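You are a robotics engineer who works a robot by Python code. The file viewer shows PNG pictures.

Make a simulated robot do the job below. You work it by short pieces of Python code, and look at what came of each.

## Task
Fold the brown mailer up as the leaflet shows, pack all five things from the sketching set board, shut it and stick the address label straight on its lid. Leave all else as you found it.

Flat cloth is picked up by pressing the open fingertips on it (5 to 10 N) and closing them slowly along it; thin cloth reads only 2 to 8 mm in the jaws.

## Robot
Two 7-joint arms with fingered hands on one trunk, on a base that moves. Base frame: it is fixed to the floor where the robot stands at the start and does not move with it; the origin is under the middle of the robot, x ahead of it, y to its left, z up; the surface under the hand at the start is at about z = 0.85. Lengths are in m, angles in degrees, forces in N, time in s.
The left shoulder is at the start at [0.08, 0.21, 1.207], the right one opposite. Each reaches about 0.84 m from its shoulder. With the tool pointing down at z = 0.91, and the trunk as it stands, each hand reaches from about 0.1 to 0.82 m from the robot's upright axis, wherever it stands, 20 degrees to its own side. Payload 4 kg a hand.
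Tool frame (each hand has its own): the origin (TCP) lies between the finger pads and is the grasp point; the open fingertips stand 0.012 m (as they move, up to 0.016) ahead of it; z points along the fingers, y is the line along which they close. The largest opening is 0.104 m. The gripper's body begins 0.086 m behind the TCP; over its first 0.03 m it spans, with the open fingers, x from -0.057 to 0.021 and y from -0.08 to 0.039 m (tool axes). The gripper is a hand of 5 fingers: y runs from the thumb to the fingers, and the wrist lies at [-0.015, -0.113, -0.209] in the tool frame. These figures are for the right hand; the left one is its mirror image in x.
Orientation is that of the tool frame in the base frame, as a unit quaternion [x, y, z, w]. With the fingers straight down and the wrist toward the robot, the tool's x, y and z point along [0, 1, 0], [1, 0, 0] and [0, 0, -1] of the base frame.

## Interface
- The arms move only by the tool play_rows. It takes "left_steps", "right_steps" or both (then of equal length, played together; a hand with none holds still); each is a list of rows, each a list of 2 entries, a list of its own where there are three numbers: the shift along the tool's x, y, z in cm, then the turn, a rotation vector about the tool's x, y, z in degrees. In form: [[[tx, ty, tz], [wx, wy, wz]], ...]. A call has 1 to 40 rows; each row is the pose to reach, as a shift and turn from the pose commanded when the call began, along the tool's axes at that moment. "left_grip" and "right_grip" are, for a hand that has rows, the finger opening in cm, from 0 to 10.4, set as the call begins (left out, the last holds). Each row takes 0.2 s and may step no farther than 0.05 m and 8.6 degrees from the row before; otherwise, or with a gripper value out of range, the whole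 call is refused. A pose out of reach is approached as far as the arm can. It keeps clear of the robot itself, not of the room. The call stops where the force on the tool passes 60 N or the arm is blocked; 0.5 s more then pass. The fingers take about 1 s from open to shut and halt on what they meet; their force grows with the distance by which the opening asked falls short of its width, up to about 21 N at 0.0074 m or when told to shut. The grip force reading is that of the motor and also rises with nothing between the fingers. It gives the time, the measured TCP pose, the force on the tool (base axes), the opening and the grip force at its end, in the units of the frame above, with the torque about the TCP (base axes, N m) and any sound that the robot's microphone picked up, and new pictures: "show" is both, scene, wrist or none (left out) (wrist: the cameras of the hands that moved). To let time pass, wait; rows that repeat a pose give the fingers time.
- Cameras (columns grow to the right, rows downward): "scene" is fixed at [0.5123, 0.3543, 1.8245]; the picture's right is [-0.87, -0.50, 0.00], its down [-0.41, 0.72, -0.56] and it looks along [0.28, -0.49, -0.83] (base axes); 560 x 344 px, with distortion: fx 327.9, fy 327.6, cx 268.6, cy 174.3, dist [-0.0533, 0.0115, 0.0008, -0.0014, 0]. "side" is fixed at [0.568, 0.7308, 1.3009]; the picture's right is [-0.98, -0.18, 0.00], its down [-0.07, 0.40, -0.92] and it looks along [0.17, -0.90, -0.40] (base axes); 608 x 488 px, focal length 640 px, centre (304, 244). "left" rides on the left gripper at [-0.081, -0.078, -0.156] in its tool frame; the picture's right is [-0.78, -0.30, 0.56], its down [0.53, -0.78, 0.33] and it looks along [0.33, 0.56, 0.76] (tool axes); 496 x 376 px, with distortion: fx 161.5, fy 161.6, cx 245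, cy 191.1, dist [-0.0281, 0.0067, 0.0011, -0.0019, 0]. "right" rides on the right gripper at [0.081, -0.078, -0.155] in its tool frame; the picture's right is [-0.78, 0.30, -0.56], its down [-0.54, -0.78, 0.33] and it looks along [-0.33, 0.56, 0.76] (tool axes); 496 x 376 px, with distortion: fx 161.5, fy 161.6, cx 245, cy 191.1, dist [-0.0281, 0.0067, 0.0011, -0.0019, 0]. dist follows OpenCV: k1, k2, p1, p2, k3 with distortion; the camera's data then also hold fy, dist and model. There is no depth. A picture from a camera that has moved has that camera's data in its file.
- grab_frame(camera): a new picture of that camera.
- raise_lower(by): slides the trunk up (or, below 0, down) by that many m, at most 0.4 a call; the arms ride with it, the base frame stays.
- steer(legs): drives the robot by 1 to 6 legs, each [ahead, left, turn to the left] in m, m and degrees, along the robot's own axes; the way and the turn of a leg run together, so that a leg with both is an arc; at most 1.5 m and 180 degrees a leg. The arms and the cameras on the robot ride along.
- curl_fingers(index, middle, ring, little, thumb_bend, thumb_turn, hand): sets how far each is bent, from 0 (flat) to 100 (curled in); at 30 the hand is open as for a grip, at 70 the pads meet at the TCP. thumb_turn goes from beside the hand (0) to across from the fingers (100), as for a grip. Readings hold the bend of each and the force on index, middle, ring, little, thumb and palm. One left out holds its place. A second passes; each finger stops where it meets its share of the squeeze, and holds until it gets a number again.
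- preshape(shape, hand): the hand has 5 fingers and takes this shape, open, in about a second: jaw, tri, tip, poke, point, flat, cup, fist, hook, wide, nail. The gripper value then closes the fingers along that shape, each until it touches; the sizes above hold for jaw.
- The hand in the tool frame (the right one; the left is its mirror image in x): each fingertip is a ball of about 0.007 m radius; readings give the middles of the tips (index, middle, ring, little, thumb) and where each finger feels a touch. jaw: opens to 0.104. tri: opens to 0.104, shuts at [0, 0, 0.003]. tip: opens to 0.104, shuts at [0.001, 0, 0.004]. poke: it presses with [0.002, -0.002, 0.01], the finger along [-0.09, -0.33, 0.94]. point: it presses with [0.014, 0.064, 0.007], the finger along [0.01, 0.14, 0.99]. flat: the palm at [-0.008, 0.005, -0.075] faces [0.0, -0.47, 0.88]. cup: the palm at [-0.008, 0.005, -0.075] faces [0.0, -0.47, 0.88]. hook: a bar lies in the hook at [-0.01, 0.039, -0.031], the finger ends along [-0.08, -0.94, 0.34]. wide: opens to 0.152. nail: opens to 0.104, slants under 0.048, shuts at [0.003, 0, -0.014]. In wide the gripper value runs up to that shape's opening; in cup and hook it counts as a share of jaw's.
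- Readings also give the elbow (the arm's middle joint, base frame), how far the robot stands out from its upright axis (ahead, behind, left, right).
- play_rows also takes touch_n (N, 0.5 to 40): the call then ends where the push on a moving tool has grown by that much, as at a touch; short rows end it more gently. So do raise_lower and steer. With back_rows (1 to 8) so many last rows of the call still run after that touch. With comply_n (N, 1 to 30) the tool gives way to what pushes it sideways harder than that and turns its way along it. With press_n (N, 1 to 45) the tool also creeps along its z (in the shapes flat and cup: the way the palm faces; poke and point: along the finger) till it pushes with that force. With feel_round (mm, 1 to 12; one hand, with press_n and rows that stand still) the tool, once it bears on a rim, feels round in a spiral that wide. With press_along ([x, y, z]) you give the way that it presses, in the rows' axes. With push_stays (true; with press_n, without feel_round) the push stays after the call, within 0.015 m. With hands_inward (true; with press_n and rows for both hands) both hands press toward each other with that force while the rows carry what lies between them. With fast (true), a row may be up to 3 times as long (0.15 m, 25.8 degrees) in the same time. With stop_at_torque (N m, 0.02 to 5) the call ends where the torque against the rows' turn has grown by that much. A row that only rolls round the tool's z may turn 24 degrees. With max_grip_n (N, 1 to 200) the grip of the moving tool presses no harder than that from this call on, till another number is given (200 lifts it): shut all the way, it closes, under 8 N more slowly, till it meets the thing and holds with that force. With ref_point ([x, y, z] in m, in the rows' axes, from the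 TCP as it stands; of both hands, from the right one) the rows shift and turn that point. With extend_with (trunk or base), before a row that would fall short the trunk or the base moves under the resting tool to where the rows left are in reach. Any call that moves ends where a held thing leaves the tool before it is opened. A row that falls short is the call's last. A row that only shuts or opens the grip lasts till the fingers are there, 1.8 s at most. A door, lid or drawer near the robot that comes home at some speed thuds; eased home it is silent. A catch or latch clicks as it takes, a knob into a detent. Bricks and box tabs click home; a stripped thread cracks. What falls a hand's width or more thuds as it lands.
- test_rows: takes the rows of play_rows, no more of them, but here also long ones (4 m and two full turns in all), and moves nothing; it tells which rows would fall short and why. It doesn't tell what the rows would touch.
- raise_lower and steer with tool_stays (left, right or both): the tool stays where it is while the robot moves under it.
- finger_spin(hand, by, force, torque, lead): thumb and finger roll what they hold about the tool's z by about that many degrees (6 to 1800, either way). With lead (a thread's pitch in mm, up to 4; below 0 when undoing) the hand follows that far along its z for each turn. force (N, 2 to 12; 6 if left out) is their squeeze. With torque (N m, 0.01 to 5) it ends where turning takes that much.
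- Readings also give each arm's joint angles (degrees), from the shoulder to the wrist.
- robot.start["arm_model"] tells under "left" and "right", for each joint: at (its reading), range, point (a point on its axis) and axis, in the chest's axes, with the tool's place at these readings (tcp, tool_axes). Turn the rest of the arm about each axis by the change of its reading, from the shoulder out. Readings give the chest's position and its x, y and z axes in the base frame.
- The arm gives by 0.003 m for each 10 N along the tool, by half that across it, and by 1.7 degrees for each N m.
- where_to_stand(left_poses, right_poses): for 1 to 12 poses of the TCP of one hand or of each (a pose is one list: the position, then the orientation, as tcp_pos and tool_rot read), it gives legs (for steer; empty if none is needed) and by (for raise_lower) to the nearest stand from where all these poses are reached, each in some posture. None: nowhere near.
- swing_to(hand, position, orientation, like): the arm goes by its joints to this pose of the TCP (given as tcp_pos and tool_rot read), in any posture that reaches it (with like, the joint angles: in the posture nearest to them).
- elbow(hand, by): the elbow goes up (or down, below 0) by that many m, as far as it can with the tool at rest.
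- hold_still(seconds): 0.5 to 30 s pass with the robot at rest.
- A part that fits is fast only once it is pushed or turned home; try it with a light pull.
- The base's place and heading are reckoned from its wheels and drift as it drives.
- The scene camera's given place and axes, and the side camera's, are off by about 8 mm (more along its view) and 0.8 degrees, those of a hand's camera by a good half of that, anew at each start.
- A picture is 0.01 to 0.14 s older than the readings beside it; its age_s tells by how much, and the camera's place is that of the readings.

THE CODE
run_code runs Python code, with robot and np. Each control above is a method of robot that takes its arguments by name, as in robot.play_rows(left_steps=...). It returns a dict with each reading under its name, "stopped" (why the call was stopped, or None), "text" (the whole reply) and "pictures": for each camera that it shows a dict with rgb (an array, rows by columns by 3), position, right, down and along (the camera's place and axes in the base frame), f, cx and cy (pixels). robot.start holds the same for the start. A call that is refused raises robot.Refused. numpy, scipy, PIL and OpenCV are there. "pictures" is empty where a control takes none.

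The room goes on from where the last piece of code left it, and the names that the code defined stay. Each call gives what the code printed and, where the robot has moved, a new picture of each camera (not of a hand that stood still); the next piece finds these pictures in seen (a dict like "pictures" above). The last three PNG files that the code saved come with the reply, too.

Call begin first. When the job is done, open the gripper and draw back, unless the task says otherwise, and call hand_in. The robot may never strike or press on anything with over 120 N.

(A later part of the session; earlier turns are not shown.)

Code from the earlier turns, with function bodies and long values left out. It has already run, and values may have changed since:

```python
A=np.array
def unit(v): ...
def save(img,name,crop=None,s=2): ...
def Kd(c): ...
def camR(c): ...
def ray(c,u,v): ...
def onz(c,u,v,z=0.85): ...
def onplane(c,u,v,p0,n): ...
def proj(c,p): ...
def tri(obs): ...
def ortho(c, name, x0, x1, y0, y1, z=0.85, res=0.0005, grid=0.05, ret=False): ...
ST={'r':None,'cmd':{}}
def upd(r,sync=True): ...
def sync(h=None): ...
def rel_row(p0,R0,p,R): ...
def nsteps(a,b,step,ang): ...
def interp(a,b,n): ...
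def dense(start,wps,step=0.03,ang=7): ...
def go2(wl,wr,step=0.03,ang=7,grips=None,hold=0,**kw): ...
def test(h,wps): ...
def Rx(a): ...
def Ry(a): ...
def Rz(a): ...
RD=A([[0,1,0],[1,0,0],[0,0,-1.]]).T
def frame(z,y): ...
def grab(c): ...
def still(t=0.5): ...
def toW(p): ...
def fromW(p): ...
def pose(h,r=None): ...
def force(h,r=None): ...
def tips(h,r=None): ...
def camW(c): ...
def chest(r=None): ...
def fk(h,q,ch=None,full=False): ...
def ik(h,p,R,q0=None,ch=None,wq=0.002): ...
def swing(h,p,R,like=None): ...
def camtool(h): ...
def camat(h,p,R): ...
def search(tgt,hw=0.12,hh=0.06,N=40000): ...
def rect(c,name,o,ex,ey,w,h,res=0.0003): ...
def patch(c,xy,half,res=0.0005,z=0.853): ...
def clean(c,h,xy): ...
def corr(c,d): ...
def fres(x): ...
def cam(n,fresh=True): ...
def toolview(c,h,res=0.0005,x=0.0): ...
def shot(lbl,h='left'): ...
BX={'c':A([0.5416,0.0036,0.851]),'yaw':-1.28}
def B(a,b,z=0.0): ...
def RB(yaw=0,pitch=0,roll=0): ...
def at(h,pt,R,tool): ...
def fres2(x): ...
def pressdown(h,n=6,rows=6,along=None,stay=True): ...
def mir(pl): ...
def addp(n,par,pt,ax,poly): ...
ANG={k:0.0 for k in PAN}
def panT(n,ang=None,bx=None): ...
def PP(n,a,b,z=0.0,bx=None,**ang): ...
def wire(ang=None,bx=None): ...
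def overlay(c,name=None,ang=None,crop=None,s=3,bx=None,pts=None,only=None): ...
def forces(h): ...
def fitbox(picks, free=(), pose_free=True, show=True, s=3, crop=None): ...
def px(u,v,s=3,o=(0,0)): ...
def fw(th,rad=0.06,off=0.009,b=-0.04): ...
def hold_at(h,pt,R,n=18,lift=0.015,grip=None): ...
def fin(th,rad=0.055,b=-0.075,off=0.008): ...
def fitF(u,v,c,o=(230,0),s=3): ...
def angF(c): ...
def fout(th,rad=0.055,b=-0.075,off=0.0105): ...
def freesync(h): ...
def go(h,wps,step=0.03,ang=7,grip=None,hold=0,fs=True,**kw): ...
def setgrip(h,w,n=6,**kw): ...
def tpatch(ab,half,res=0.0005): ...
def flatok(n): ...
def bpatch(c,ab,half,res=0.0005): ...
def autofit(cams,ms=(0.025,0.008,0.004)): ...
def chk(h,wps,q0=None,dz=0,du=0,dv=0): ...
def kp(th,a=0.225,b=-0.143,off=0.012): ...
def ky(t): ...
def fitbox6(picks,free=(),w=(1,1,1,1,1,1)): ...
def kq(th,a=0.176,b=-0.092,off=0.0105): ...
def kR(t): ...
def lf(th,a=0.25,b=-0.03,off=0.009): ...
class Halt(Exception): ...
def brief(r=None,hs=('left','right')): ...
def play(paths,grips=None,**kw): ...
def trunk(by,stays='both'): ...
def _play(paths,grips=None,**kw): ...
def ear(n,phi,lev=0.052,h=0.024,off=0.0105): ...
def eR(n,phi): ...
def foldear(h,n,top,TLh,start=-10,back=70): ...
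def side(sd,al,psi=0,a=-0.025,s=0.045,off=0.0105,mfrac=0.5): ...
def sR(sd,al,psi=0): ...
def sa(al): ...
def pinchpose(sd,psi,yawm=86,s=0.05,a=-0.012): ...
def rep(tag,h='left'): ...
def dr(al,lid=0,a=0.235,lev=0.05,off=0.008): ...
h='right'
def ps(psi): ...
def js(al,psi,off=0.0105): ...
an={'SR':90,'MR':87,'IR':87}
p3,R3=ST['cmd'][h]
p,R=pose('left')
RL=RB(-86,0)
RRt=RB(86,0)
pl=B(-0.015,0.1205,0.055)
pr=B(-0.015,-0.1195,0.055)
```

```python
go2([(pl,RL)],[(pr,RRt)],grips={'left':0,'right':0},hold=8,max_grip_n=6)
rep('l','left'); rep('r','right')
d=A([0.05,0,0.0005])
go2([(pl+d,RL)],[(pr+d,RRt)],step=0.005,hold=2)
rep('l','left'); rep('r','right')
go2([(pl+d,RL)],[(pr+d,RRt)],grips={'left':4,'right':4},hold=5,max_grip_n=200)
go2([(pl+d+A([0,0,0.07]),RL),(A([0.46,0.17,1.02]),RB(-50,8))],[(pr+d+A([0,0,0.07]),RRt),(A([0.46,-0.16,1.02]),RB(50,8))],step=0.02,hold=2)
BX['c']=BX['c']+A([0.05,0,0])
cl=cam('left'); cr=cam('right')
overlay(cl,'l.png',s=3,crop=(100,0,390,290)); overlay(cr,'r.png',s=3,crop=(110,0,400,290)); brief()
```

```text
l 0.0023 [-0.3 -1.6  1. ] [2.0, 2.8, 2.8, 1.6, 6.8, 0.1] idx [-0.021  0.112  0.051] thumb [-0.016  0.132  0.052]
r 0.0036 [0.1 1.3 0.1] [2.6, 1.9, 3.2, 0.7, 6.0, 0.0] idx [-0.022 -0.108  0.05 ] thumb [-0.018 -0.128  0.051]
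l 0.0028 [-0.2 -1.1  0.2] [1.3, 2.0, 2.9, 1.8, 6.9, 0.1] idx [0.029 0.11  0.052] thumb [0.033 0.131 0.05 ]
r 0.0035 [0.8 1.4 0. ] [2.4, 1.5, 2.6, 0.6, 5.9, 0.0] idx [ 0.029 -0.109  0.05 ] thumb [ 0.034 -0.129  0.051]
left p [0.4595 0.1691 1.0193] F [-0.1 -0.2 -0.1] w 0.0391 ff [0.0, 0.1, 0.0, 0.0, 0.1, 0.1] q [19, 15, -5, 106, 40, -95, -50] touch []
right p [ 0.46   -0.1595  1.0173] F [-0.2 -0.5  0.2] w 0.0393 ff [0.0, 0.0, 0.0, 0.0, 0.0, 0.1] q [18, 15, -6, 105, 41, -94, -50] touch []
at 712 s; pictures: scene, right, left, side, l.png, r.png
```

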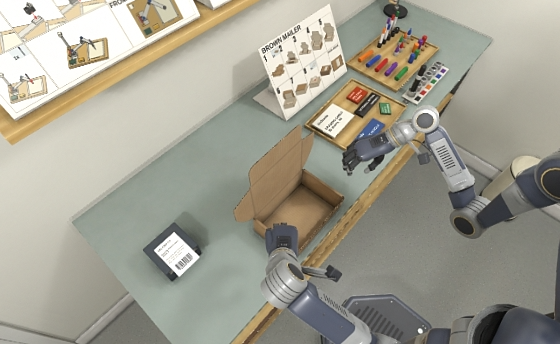

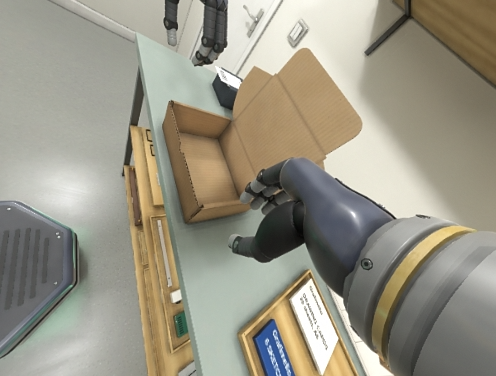

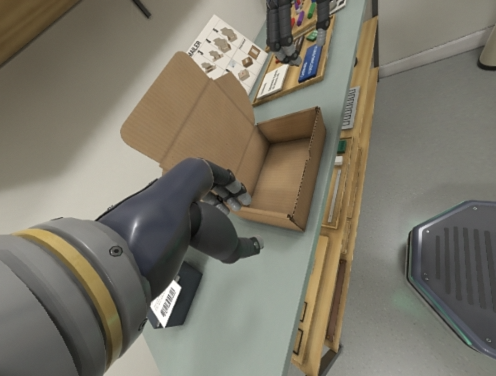

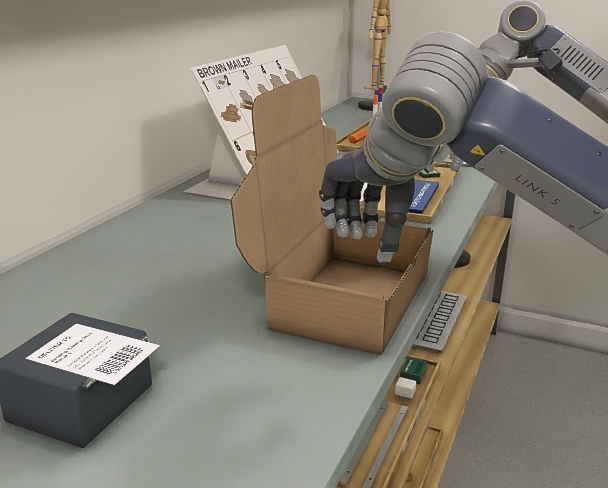

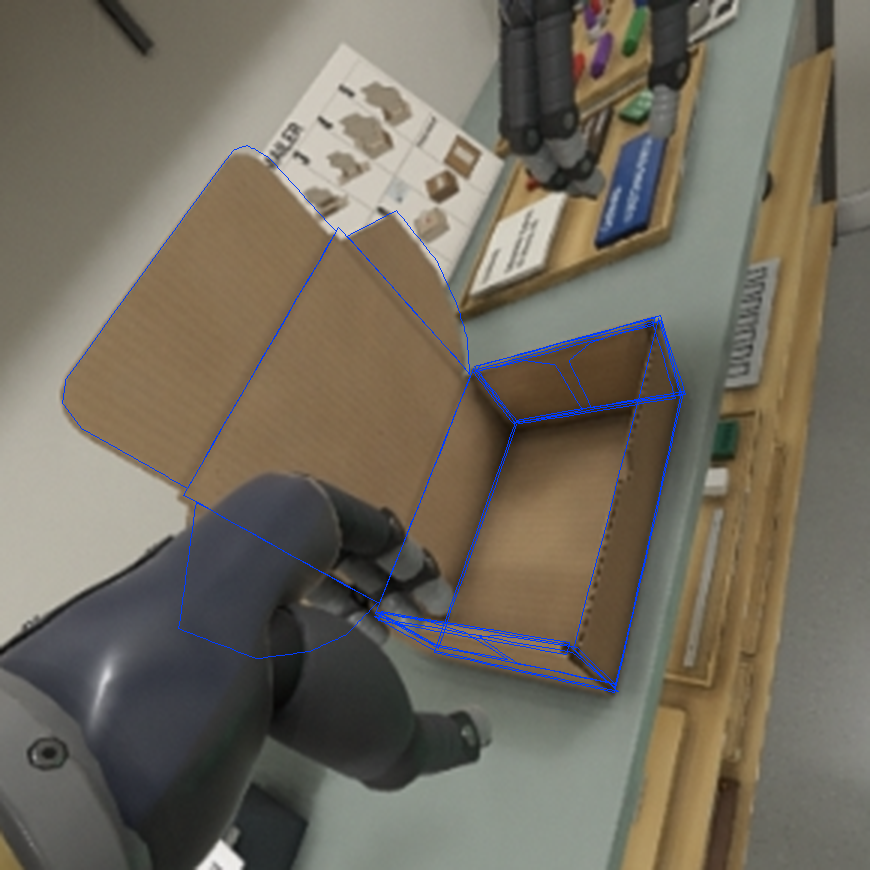

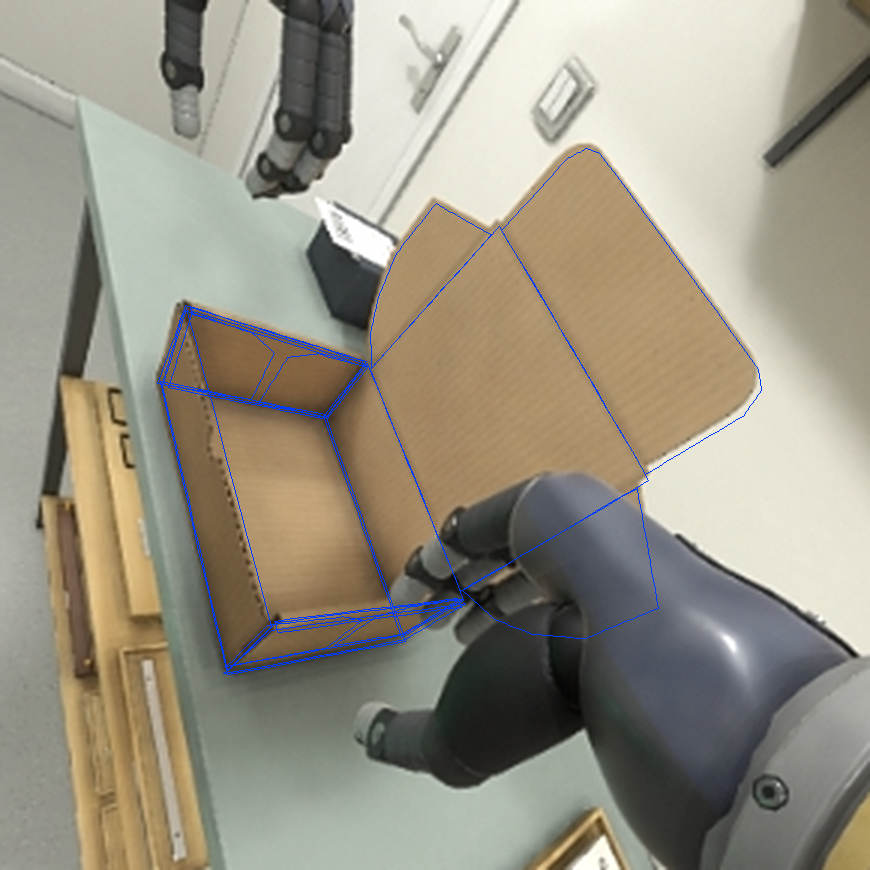

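```python
def RW(yaw=0,pitch=0,roll=0): return Rz(yaw)@Ry(-pitch)@Rx(roll)@RD
P=[(A([0.706,-0.402,0.865]),RW(2)),(A([0.566,-0.433,0.865]),RW(2)),(A([0.652,-0.573,0.865]),RW(2)),(A([0.715,-0.59,0.865]),RW(2)),(A([0.587,-0.603,0.865]),RW(37)),(B(0,0,0.015),RB(0)),(B(0,0,0.13),RB(0)),(B(0.02,0.04,0.04),RB(0))]
for du,dv,dz in ((0.05,-0.2,0),(0.06,-0.18,-0.04)):
    print(du,dv,dz); chk('right',P,dz=dz,du=du,dv=dv)
    chk('left',[(A([0.45,0.24,1.03]),RB(-30,8))],dz=dz,du=du,dv=dv)
print(chest()); print(ST['r']['text'][-1500:])
```

```text
0.05 -0.2 0
r [ 0.706 -0.402  0.865] err 0.0000 0.0 [  4.  37.  -6.  47.   5. -47.  -2.] elb [ 0.29 -0.42  1.09] wr [ 0.59 -0.42  1.07]
r [ 0.566 -0.433  0.865] err 0.0000 0.0 [  9.   9.  -3.  84.   7. -56. -11.] elb [ 0.16 -0.42  1.04] wr [ 0.45 -0.45  1.07]
r [ 0.652 -0.573  0.865] err 0.0000 0.0 [ 23.  33.   1.  53.  19. -53. -33.] elb [ 0.27 -0.47  1.08] wr [ 0.54 -0.59  1.07]
r [ 0.715 -0.59   0.865] err 0.0000 0.0 [ 22.  50.   2.  25.  20. -43. -37.] elb [ 0.33 -0.49  1.13] wr [ 0.6  -0.61  1.07]
r [ 0.587 -0.603  0.865] err 0.0000 0.0 [ 35.  37.   1.  47.  36. -75. -80.] elb [ 0.26 -0.5   1.09] wr [ 0.51 -0.68  1.07]
r [0.536 0.013 0.868] err 0.0000 0.0 [-44.  49. -35.  32. -10. -63.  75.] elb [ 0.29 -0.27  1.13] wr [ 0.42 -0.    1.08]
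r [0.536 0.013 0.984] err 0.0000 0.0 [-40.  51. -33.  52.  -8. -81.  65.] elb [ 0.31 -0.28  1.14] wr [ 0.42 -0.    1.19]
r [0.555 0.053 0.894] err 0.0000 0.0 [-52.  63. -32.  10.  -8. -55.  75.] elb [ 0.3  -0.21  1.19] wr [0.44 0.04 1.1 ]
l [0.45 0.24 1.03] err 0.0000 0.0 [  49.   27.   11.   91.   43. -110.  -70.] elb [0.21 0.1  1.06] wr [0.33 0.32 1.22]
0.06 -0.18 -0.04
r [ 0.706 -0.402  0.865] err 0.0000 0.0 [  7.  35.  -5.  58.   6. -56.  -5.] elb [ 0.29 -0.41  1.04] wr [ 0.59 -0.42  1.07]
r [ 0.566 -0.433  0.865] err 0.0000 0.0 [ 12.   9.  -2.  91.   9. -65. -14.] elb [ 0.17 -0.4   1.  ] wr [ 0.45 -0.45  1.07]
r [ 0.652 -0.573  0.865] err 0.0000 0.0 [ 25.  34.   2.  60.  18. -62. -34.] elb [ 0.27 -0.45  1.04] wr [ 0.54 -0.59  1.07]
r [ 0.715 -0.59   0.865] err 0.0000 0.0 [ 24.  48.   2.  36.  19. -53. -36.] elb [ 0.33 -0.48  1.08] wr [ 0.6  -0.61  1.07]
r [ 0.587 -0.603  0.865] err 0.0000 0.0 [ 37.  38.   2.  53.  35. -83. -78.] elb [ 0.27 -0.49  1.05] wr [ 0.51 -0.68  1.07]
r [0.536 0.013 0.868] err 0.0000 0.0 [-35.  46. -45.  50.  -5. -73.  73.] elb [ 0.32 -0.28  1.08] wr [ 0.42 -0.    1.08]
r [0.536 0.013 0.984] err 0.0000 0.0 [-34.  52. -41.  63.  -2. -90.  66.] elb [ 0.34 -0.28  1.1 ] wr [ 0.42 -0.    1.19]
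r [0.555 0.053 0.894] err 0.0000 0.0 [-43.  55. -41.  36.  -2. -70.  73.] elb [ 0.32 -0.24  1.12] wr [0.44 0.04 1.1 ]
l [0.45 0.24 1.03] err 0.0000 0.0 [  54.   28.    4.   99.   48. -114.  -61.] elb [0.22 0.13 1.02] wr [0.33 0.32 1.22]
(array([ 0.0039, -0.0002,  1.3379]), array([[ 1.    ,  0.0027,  0.0027],
       [-0.0027,  1.    ,  0.    ],
       [-0.0027,  0.    ,  1.    ]]))
0.6]
left_mean force: [-0.14, -0.22, -0.13]
left_ft_torque: [0.02, -0.01, 0.03]
left_grip_width: 0.0391
left_finger_force: 0.0
left_shape: jaw
left_bend: [55.0, 54.0, 55.0, 55.0, 55.0, 100.0]
left_finger forces: [0.0, 0.1, 0.0, 0.0, 0.1, 0.1]
left_fingertips: [[-0.0059, 0.027, 0.0048], [0.011, 0.0267, 0.0043], [0.0281, 0.027, 0.0001], [0.043, 0.0297, -0.0117], [-0.0002, -0.0283, 0.0037]]
left_joint angles: [18.9, 15.0, -5.0, 105.7, 40.5, -94.9, -50.3]
left_elbow: [0.3084, 0.2046, 1.0409]
right_tcp_pos: [0.5347, -0.2515, 1.0173]
right_tool_rot: [0.444, 0.893, 0.065, 0.028]
right_ft_force: [-0.5, 0.2, 0.4]
right_mean force: [-0.32, -0.39, 0.17]
right_ft_torque: [0.03, 0.01, 0.0]
right_grip_width: 0.0393
right_finger_force: 0.2
right_shape: jaw
right_bend: [54.0, 54.0, 54.0, 55.0, 56.0, 100.0]
right_finger forces: [0.0, 0.0, 0.0, 0.0, 0.0, 0.1]
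right_fingertips: [[0.0063, 0.0266, 0.0044], [-0.0111, 0.0284, 0.0044], [-0.0286, 0.0275, 0.0013], [-0.0434, 0.0303, -0.0112], [0.0001, -0.0276, 0.0029]]
right_joint angles: [17.7, 15.0, -5.7, 105.2, 40.8, -93.8, -49.9]
right_elbow: [0.1999, -0.2423, 1.0411]
left joints allow a turn about the tool's z of: [170.0, -120.0]
right joints allow a turn about the tool's z of: [120.0, -170.0]
trunk travel left (down, up): [-0.712, 0.128]
robot x, y, heading: [0.1246, 0.011, -13.7]
stands out: [0.527, 0.27, 0.341, 0.331]
chest position: [0.1283, 0.0099, 1.3379]
chest axes: [[0.9717, -0.2361, -0.0027], [0.2361, 0.9717, 0.0], [0.0026, -0.0006, 1.0]]
at 712 s; pictures: none, as the robot has not moved
```

```python
go2([(A([0.37,0.39,1.06]),RB(-32,8))],[(A([0.45,-0.2,1.06]),RW(2,0))],step=0.03)
r=upd(robot.steer(legs=[[0.06,-0.17,0]])); sync(); print(r['stopped'],r['robot x, y, heading'],chest()[0])
trunk(-0.05)
brief()
cl=cam('left'); cr=cam('right')
overlay(cl,'l.png',s=2); save(cr['rgb'],'r.png',None,2)
```

```text
None [0.146, -0.1682, -13.8] [ 0.0626 -0.1698  1.3365]
chest [ 0.0623 -0.1676  1.2871] None
left p [0.4289 0.2217 1.0604] F [0.3 0.2 0.1] w 0.0391 ff [0.0, 0.0, 0.2, 0.1, 0.0, 0.1] q [69, 31, -16, 108, 62, -115, -48] touch []
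right p [ 0.5109 -0.3674  1.06  ] F [-0.3 -0.2 -0.3] w 0.0393 ff [0.1, 0.0, 0.0, 0.1, 0.0, 0.0] q [9, 26, -8, 122, 6, -110, 1] touch []
at 717 s; pictures: scene, right, left, side, l.png, r.png
```

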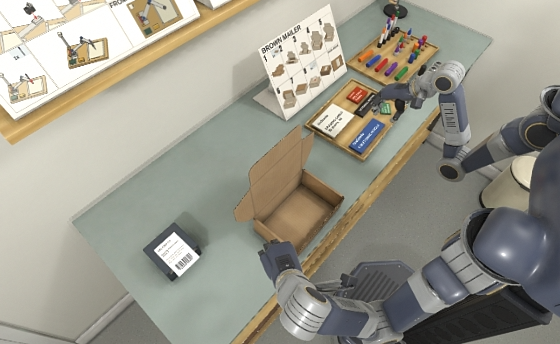

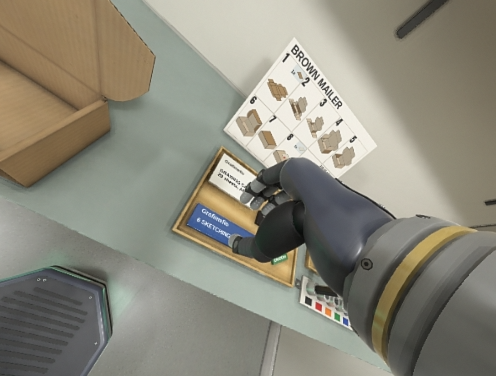

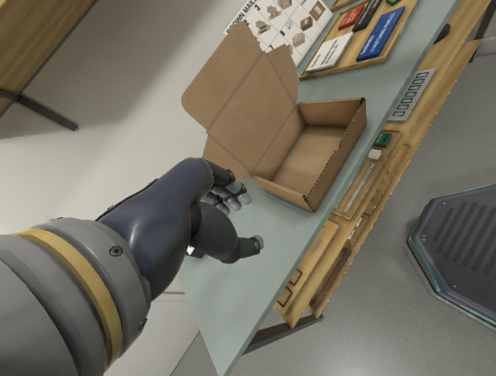

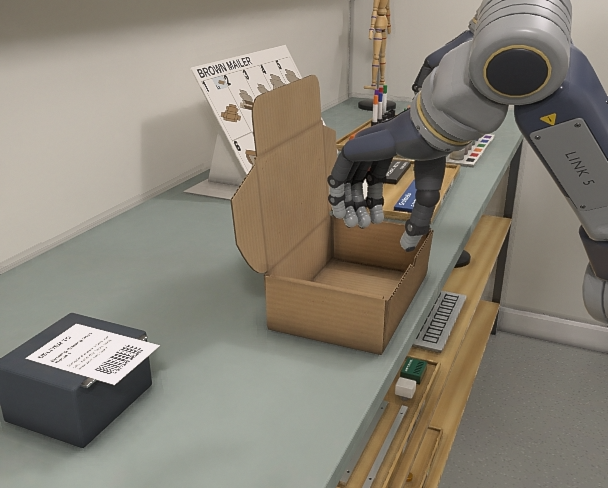

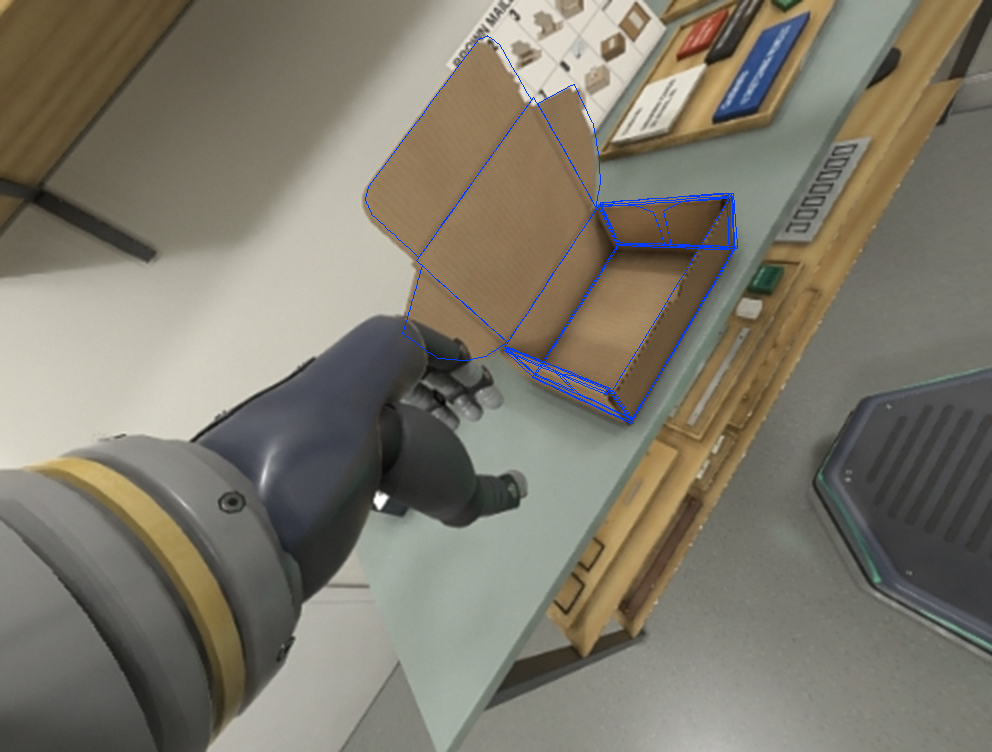

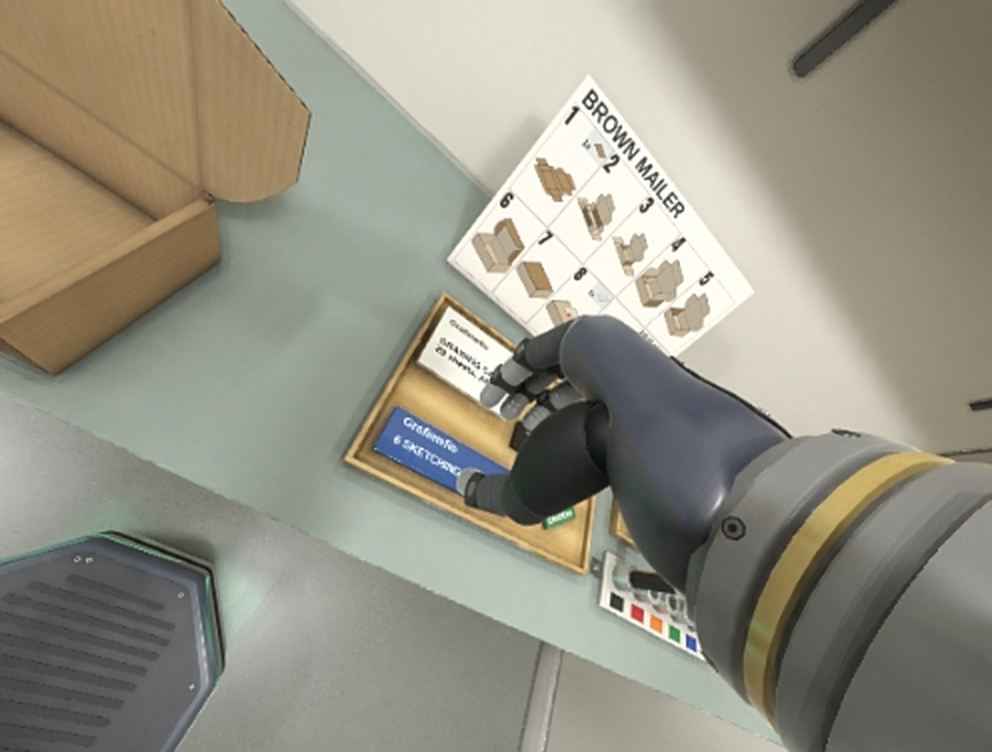

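```python
V=[]
for p,R in ((A([0.68,-0.50,0.97]),RW(2,0)),(A([0.56,-0.52,0.96]),RW(2,0)),(A([0.62,-0.62,1.04]),RW(-25,10))):
    go('right',[(p,R)],hold=3); V.append(cam('right'))
for i,c in enumerate(V):
    ortho(c,'o%d.png'%i,0.48,0.82,-0.72,-0.28,z=0.87,res=0.0005)
brief(hs=('right',))
```

```text
right p [ 0.6194 -0.62    1.0404] F [ 0.4 -0.5  0.1] w 0.0393 ff [0.0, 0.0, 0.0, 0.1, 0.0, 0.0] q [26, 36, 5, 91, 2, -80, -6] touch []
at 723 s; pictures: scene, right, side, o0.png, o1.png, o2.png
```

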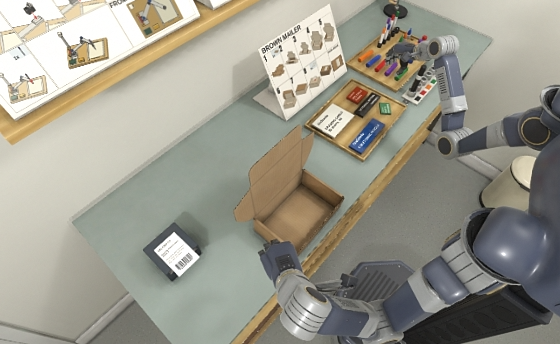

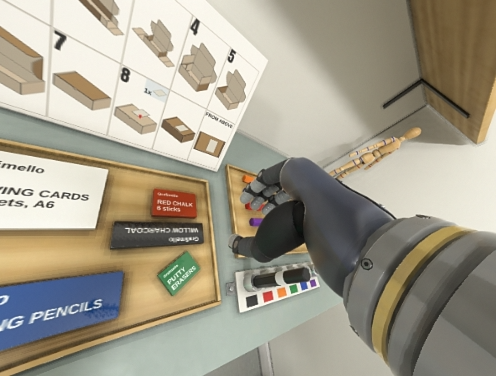

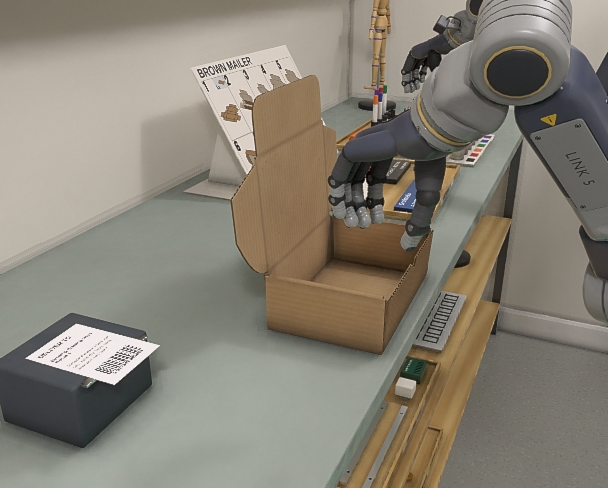

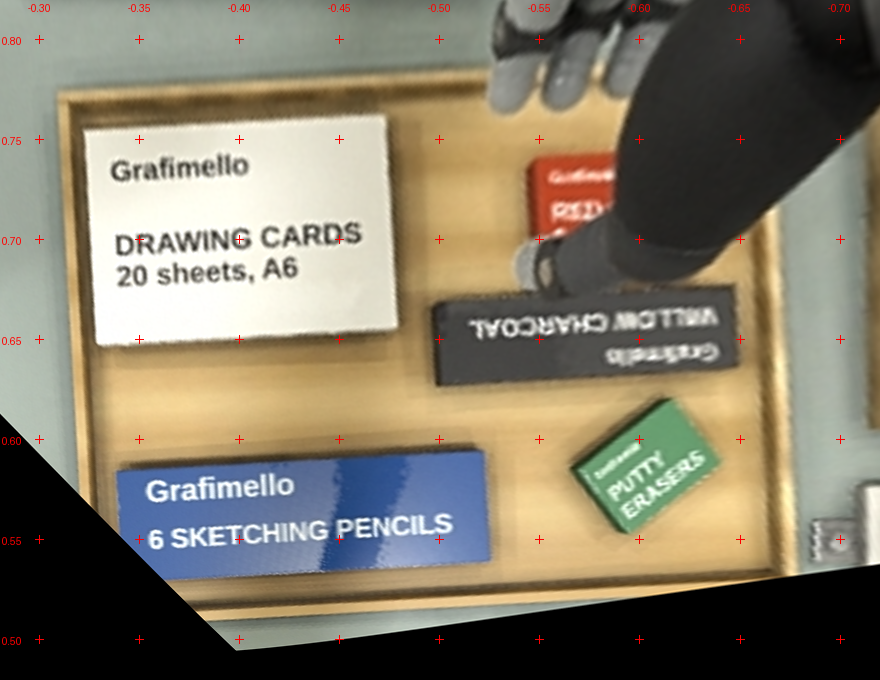

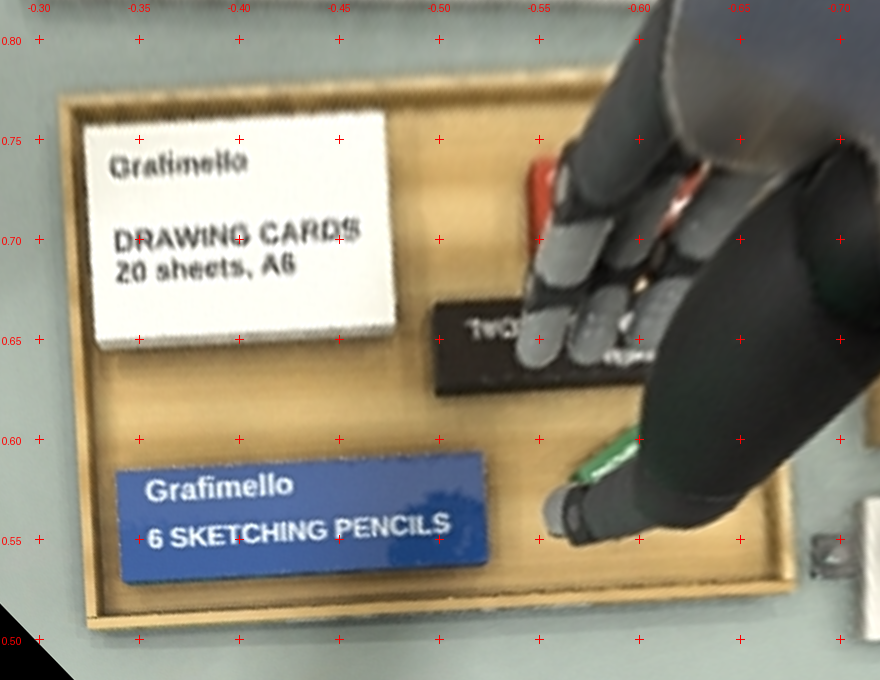

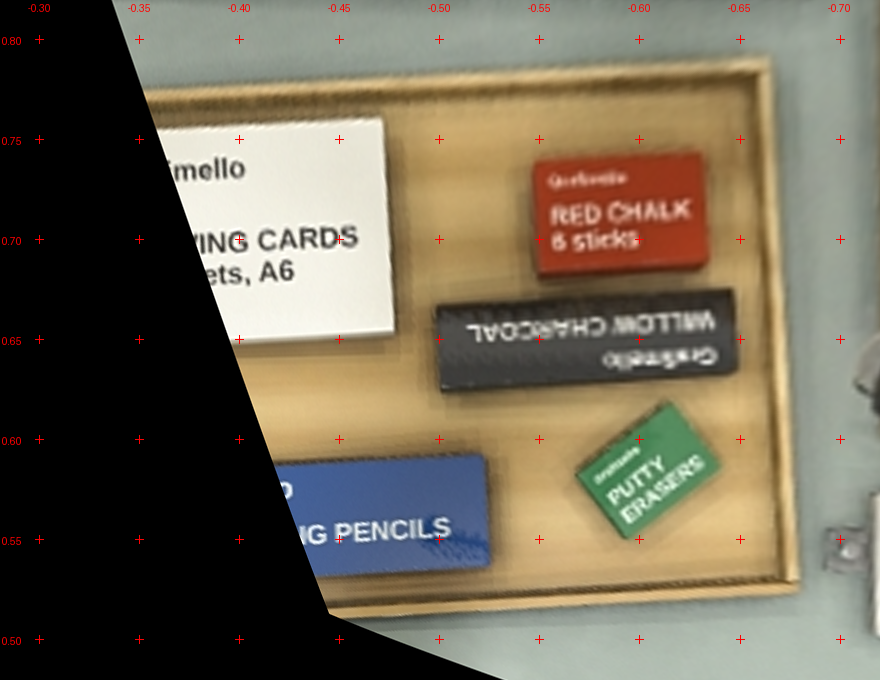

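```python
chk('right',[(A([0.745,-0.50,0.93]),RW(-42,0))])
go('right',[(A([0.70,-0.52,0.99]),RW(-35,0)),(A([0.745,-0.50,0.93]),RW(-42,0))],hold=3); V.append(cam('right'))
ortho(V[3],'o3.png',0.62,0.82,-0.52,-0.28,z=0.87,res=0.00025,grid=0.02)
ortho(V[0],'o0.png',0.62,0.82,-0.52,-0.28,z=0.87,res=0.00025,grid=0.02)
ortho(V[1],'o1.png',0.62,0.82,-0.52,-0.28,z=0.87,res=0.00025,grid=0.02)
for c in V: print(c['position'])
```

```text
r [ 0.745 -0.5    0.93 ] err 0.0000 0.0 [  8.  51.  -3.  46. -20. -68.  40.] elb [ 0.36 -0.41  1.08] wr [ 0.65 -0.44  1.14]
[ 0.5972 -0.423   1.1276]
[ 0.4779 -0.4415  1.1178]
[ 0.5562 -0.5016  1.1824]
[ 0.738  -0.3849  1.0859]
at 726 s; pictures: scene, right, side, o3.png, o0.png, o1.png
```

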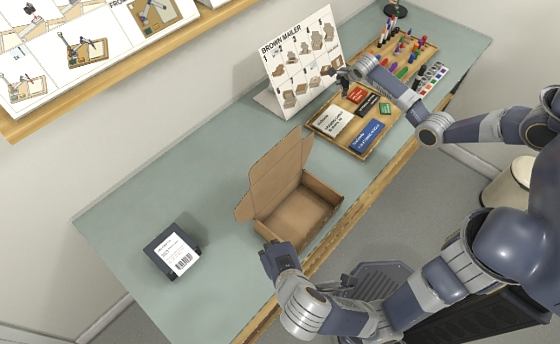

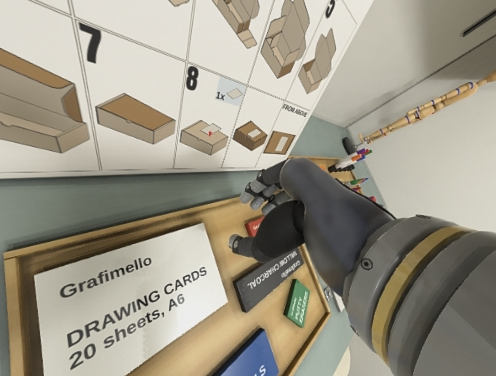

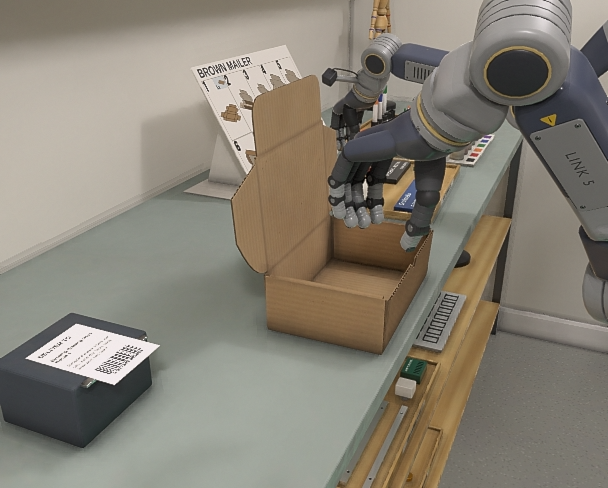

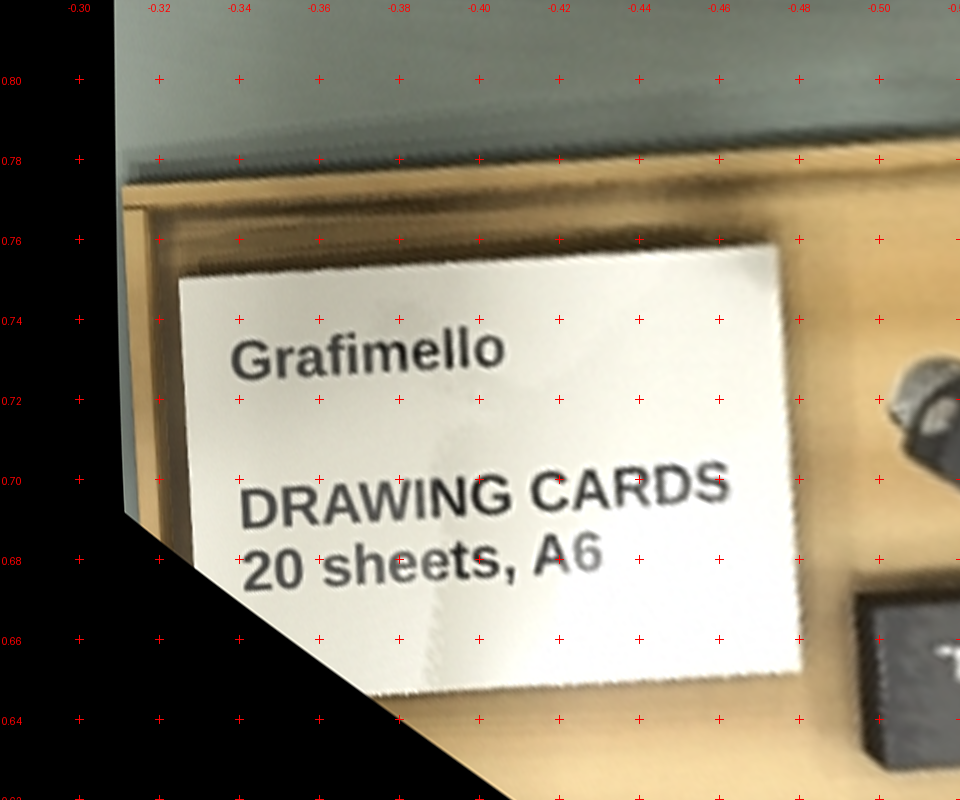

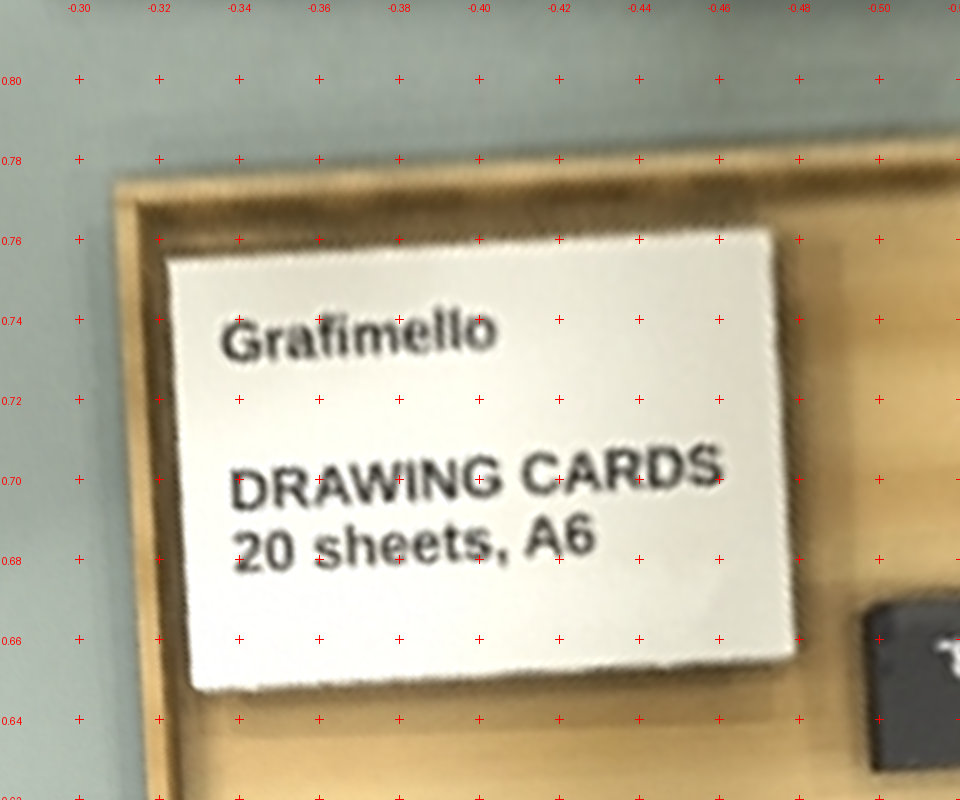

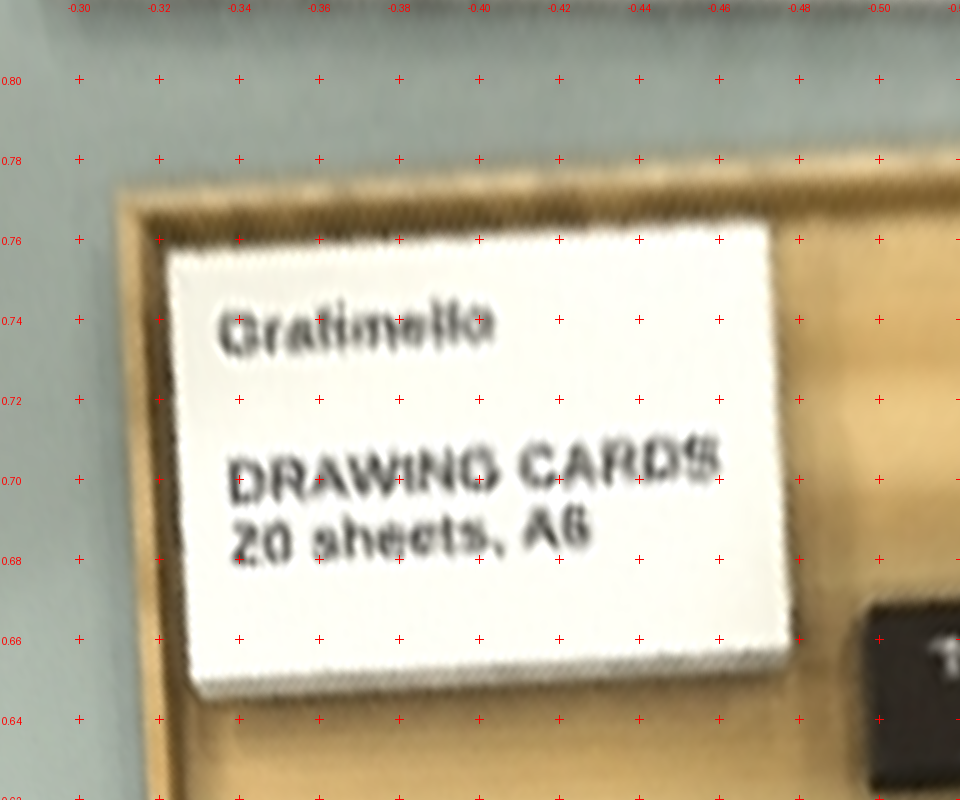

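```python
h='right'
IT={'cards':dict(c=A([0.7022,-0.402]),yaw=3.2,w=0.105,l=0.148)}
Rg=RW(3.0)
go(h,[(A([0.70,-0.42,0.95]),Rg)])
upd(robot.preshape(shape='wide',hand=h))
for w_ in (12.5,11.3):
    setgrip(h,w_,5); print(ST['r']['right_grip_width'],ST['r']['right_fingertips'])
pc=A([0.7005,-0.397,0.90])
go(h,[(pc,Rg)],step=0.015,hold=3)
c=cam('right'); print(tips(h).round(4))
def boxpts(c2,yaw,w,l,z): 
    return [A([*(c2+Rz(yaw)[:2,:2]@A([sx*w/2,sy*l/2])),z]) for sx,sy in ((1,1),(1,-1),(-1,-1),(-1,1))]
def marks(c,name,pts,crop=None,s=3):
    from PIL import Image,ImageDraw
    im=Image.fromarray(c['rgb']); x0,y0=0,0
    if crop: im=im.crop(crop); x0,y0=crop[:2]
    im=im.resize((im.width*s,im.height*s),Image.LANCZOS); d=ImageDraw.Draw(im)
    for p in pts:
        u,v=proj(c,A(p))[0]; u=(u+0.5-x0)*s; v=(v+0.5-y0)*s
        d.ellipse((u-4,v-4,u+4,v+4),outline=(255,0,0))
    im.save(name)
marks(c,'r.png',boxpts(IT['cards']['c'],3.2,0.105,0.148,0.876)+list(tips(h))+[A([*t[:2],0.87]) for t in tips(h)],crop=(100,90,400,330),s=3)
```

```text
0.1251 [[0.0054, 0.069, -0.0033], [-0.0108, 0.0704, -0.0014], [-0.0274, 0.0698, -0.0061], [-0.043, 0.0653, -0.025], [0.0, -0.0704, -0.0038]]
0.1114 [[0.0055, 0.0634, 0.0005], [-0.0114, 0.064, 0.0024], [-0.0264, 0.0645, -0.0021], [-0.0426, 0.0609, -0.0224], [0.0009, -0.0642, -0.0007]]
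[[ 0.7637 -0.3903  0.9001]
 [ 0.7652 -0.4072  0.8982]
 [ 0.7664 -0.4221  0.9027]
 [ 0.7637 -0.4385  0.923 ]
 [ 0.6365 -0.4017  0.9011]]
at 734 s; pictures: scene, right, side, r.png
```

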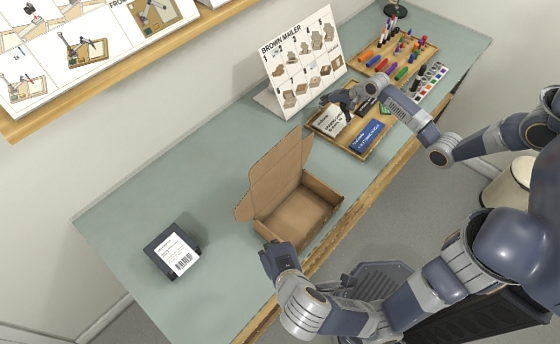

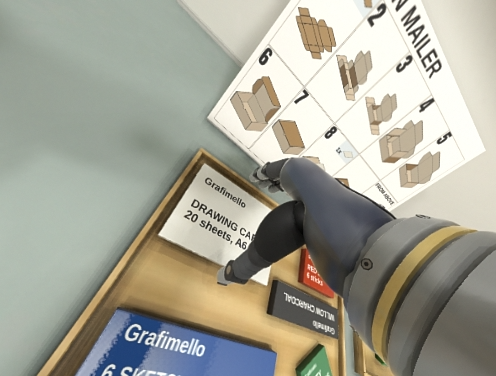

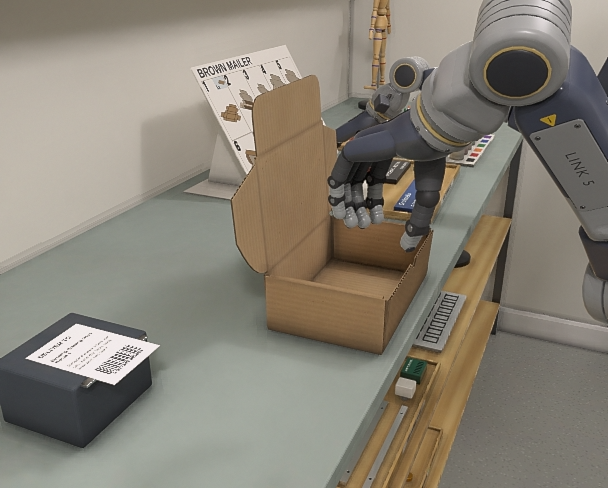

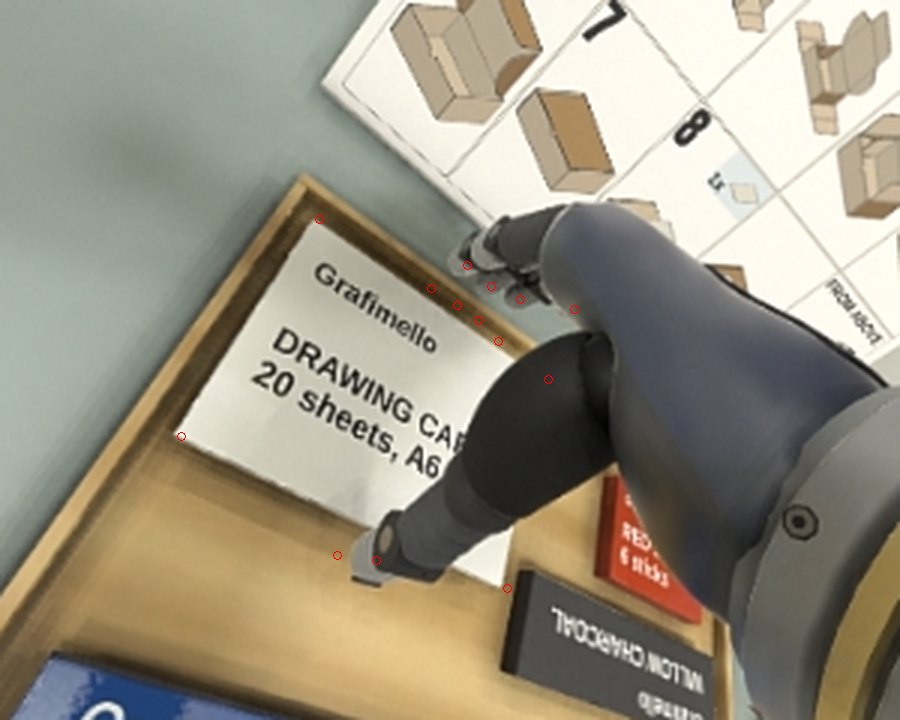

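```python
pc=A([0.6997,-0.396,0.885])
go(h,[(pc,Rg)],step=0.005)
go(h,[(A([*pc[:2],0.862]),Rg)],step=0.002,touch_n=2.5)
still(0.5); brief(hs=(h,)); print(tips(h).round(4))
c=cam('right'); marks(c,'r.png',boxpts(IT['cards']['c'],3.2,0.105,0.148,0.876)+list(tips(h)),crop=(150,110,350,330),s=4)
```

```text
!! right off by 0.005 | stopped in row 12 (right hand): the force on the tool changed by as much as was asked; the
right p [ 0.7005 -0.3977  0.8663] F [-0.3  0.1  2.3] w 0.1117 ff [0.0, 2.0, 0.0, 0.1, 0.0, 0.0] q [7, 34, -4, 62, 7, -58, -8] touch [[0.768, -0.403, 0.859]]
[[ 0.7635 -0.3889  0.8661]
 [ 0.7645 -0.4058  0.865 ]
 [ 0.7662 -0.4207  0.8688]
 [ 0.7634 -0.437   0.8891]
 [ 0.6363 -0.4001  0.8667]]
at 739 s; pictures: scene, right, side, r.png
```

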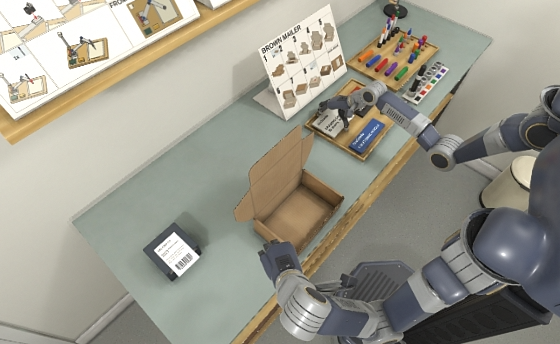

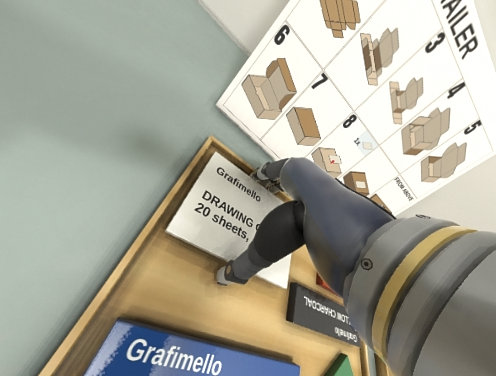

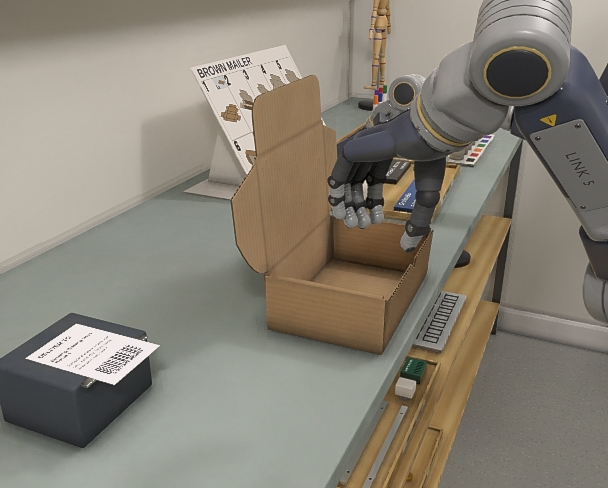

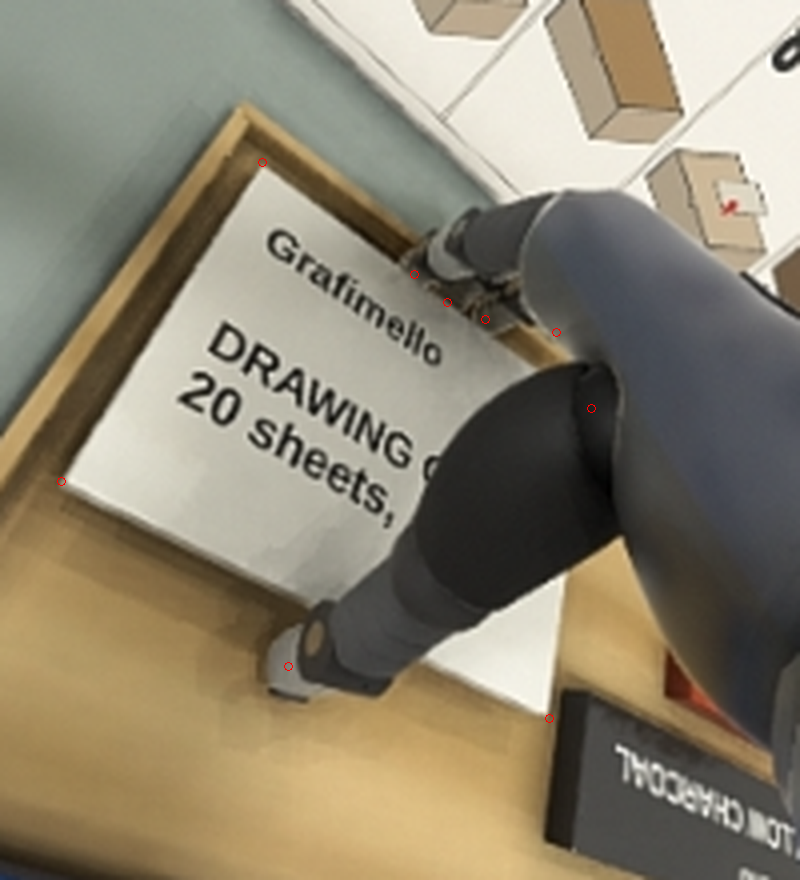

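```python
F0=None
go(h,[(A([0.7005,-0.3965,0.8688]),Rg)],step=0.002,hold=1,fs=False)
setgrip(h,9.0,7,max_grip_n=12); rep('grip',h); print(tips(h).round(4))
go(h,[(A([0.7005,-0.3965,0.90]),Rg)],step=0.005,hold=4); rep('lift',h); brief(hs=(h,))
c=cam('right'); marks(c,'r.png',boxpts(IT['cards']['c'],3.2,0.105,0.148,0.876+0.0312)+list(tips(h)),crop=(130,110,350,330),s=4)
```

```text
grip 0.104 [-0.7 -0.4  2.2] [5.8, 4.1, 1.7, 0.0, 11.7, 0.1] idx [ 0.219 -0.401  0.013] thumb [ 0.101 -0.412  0.016]
[[ 0.7582 -0.3862  0.8664]
 [ 0.757  -0.4036  0.8653]
 [ 0.7581 -0.4212  0.8702]
 [ 0.7534 -0.4363  0.8857]
 [ 0.6397 -0.3986  0.8697]]
lift 0.1032 [-0.1  0.1 -0.6] [7.0, 3.7, 1.5, 0.0, 11.8, 0.0] idx [ 0.219 -0.401  0.043] thumb [ 0.1   -0.413  0.047]
right p [ 0.6993 -0.3961  0.9005] F [-0.1  0.1 -0.6] w 0.1032 ff [7.0, 3.7, 1.5, 0.0, 11.8, 0.0] q [7, 36, -4, 66, 7, -65, -7] touch [[0.751, -0.388, 0.903], [0.752, -0.404, 0.896], [0.753, -0.42, 0.9], [0.647, -0.399, 0.904]]
at 744 s; pictures: scene, right, side, r.png
```

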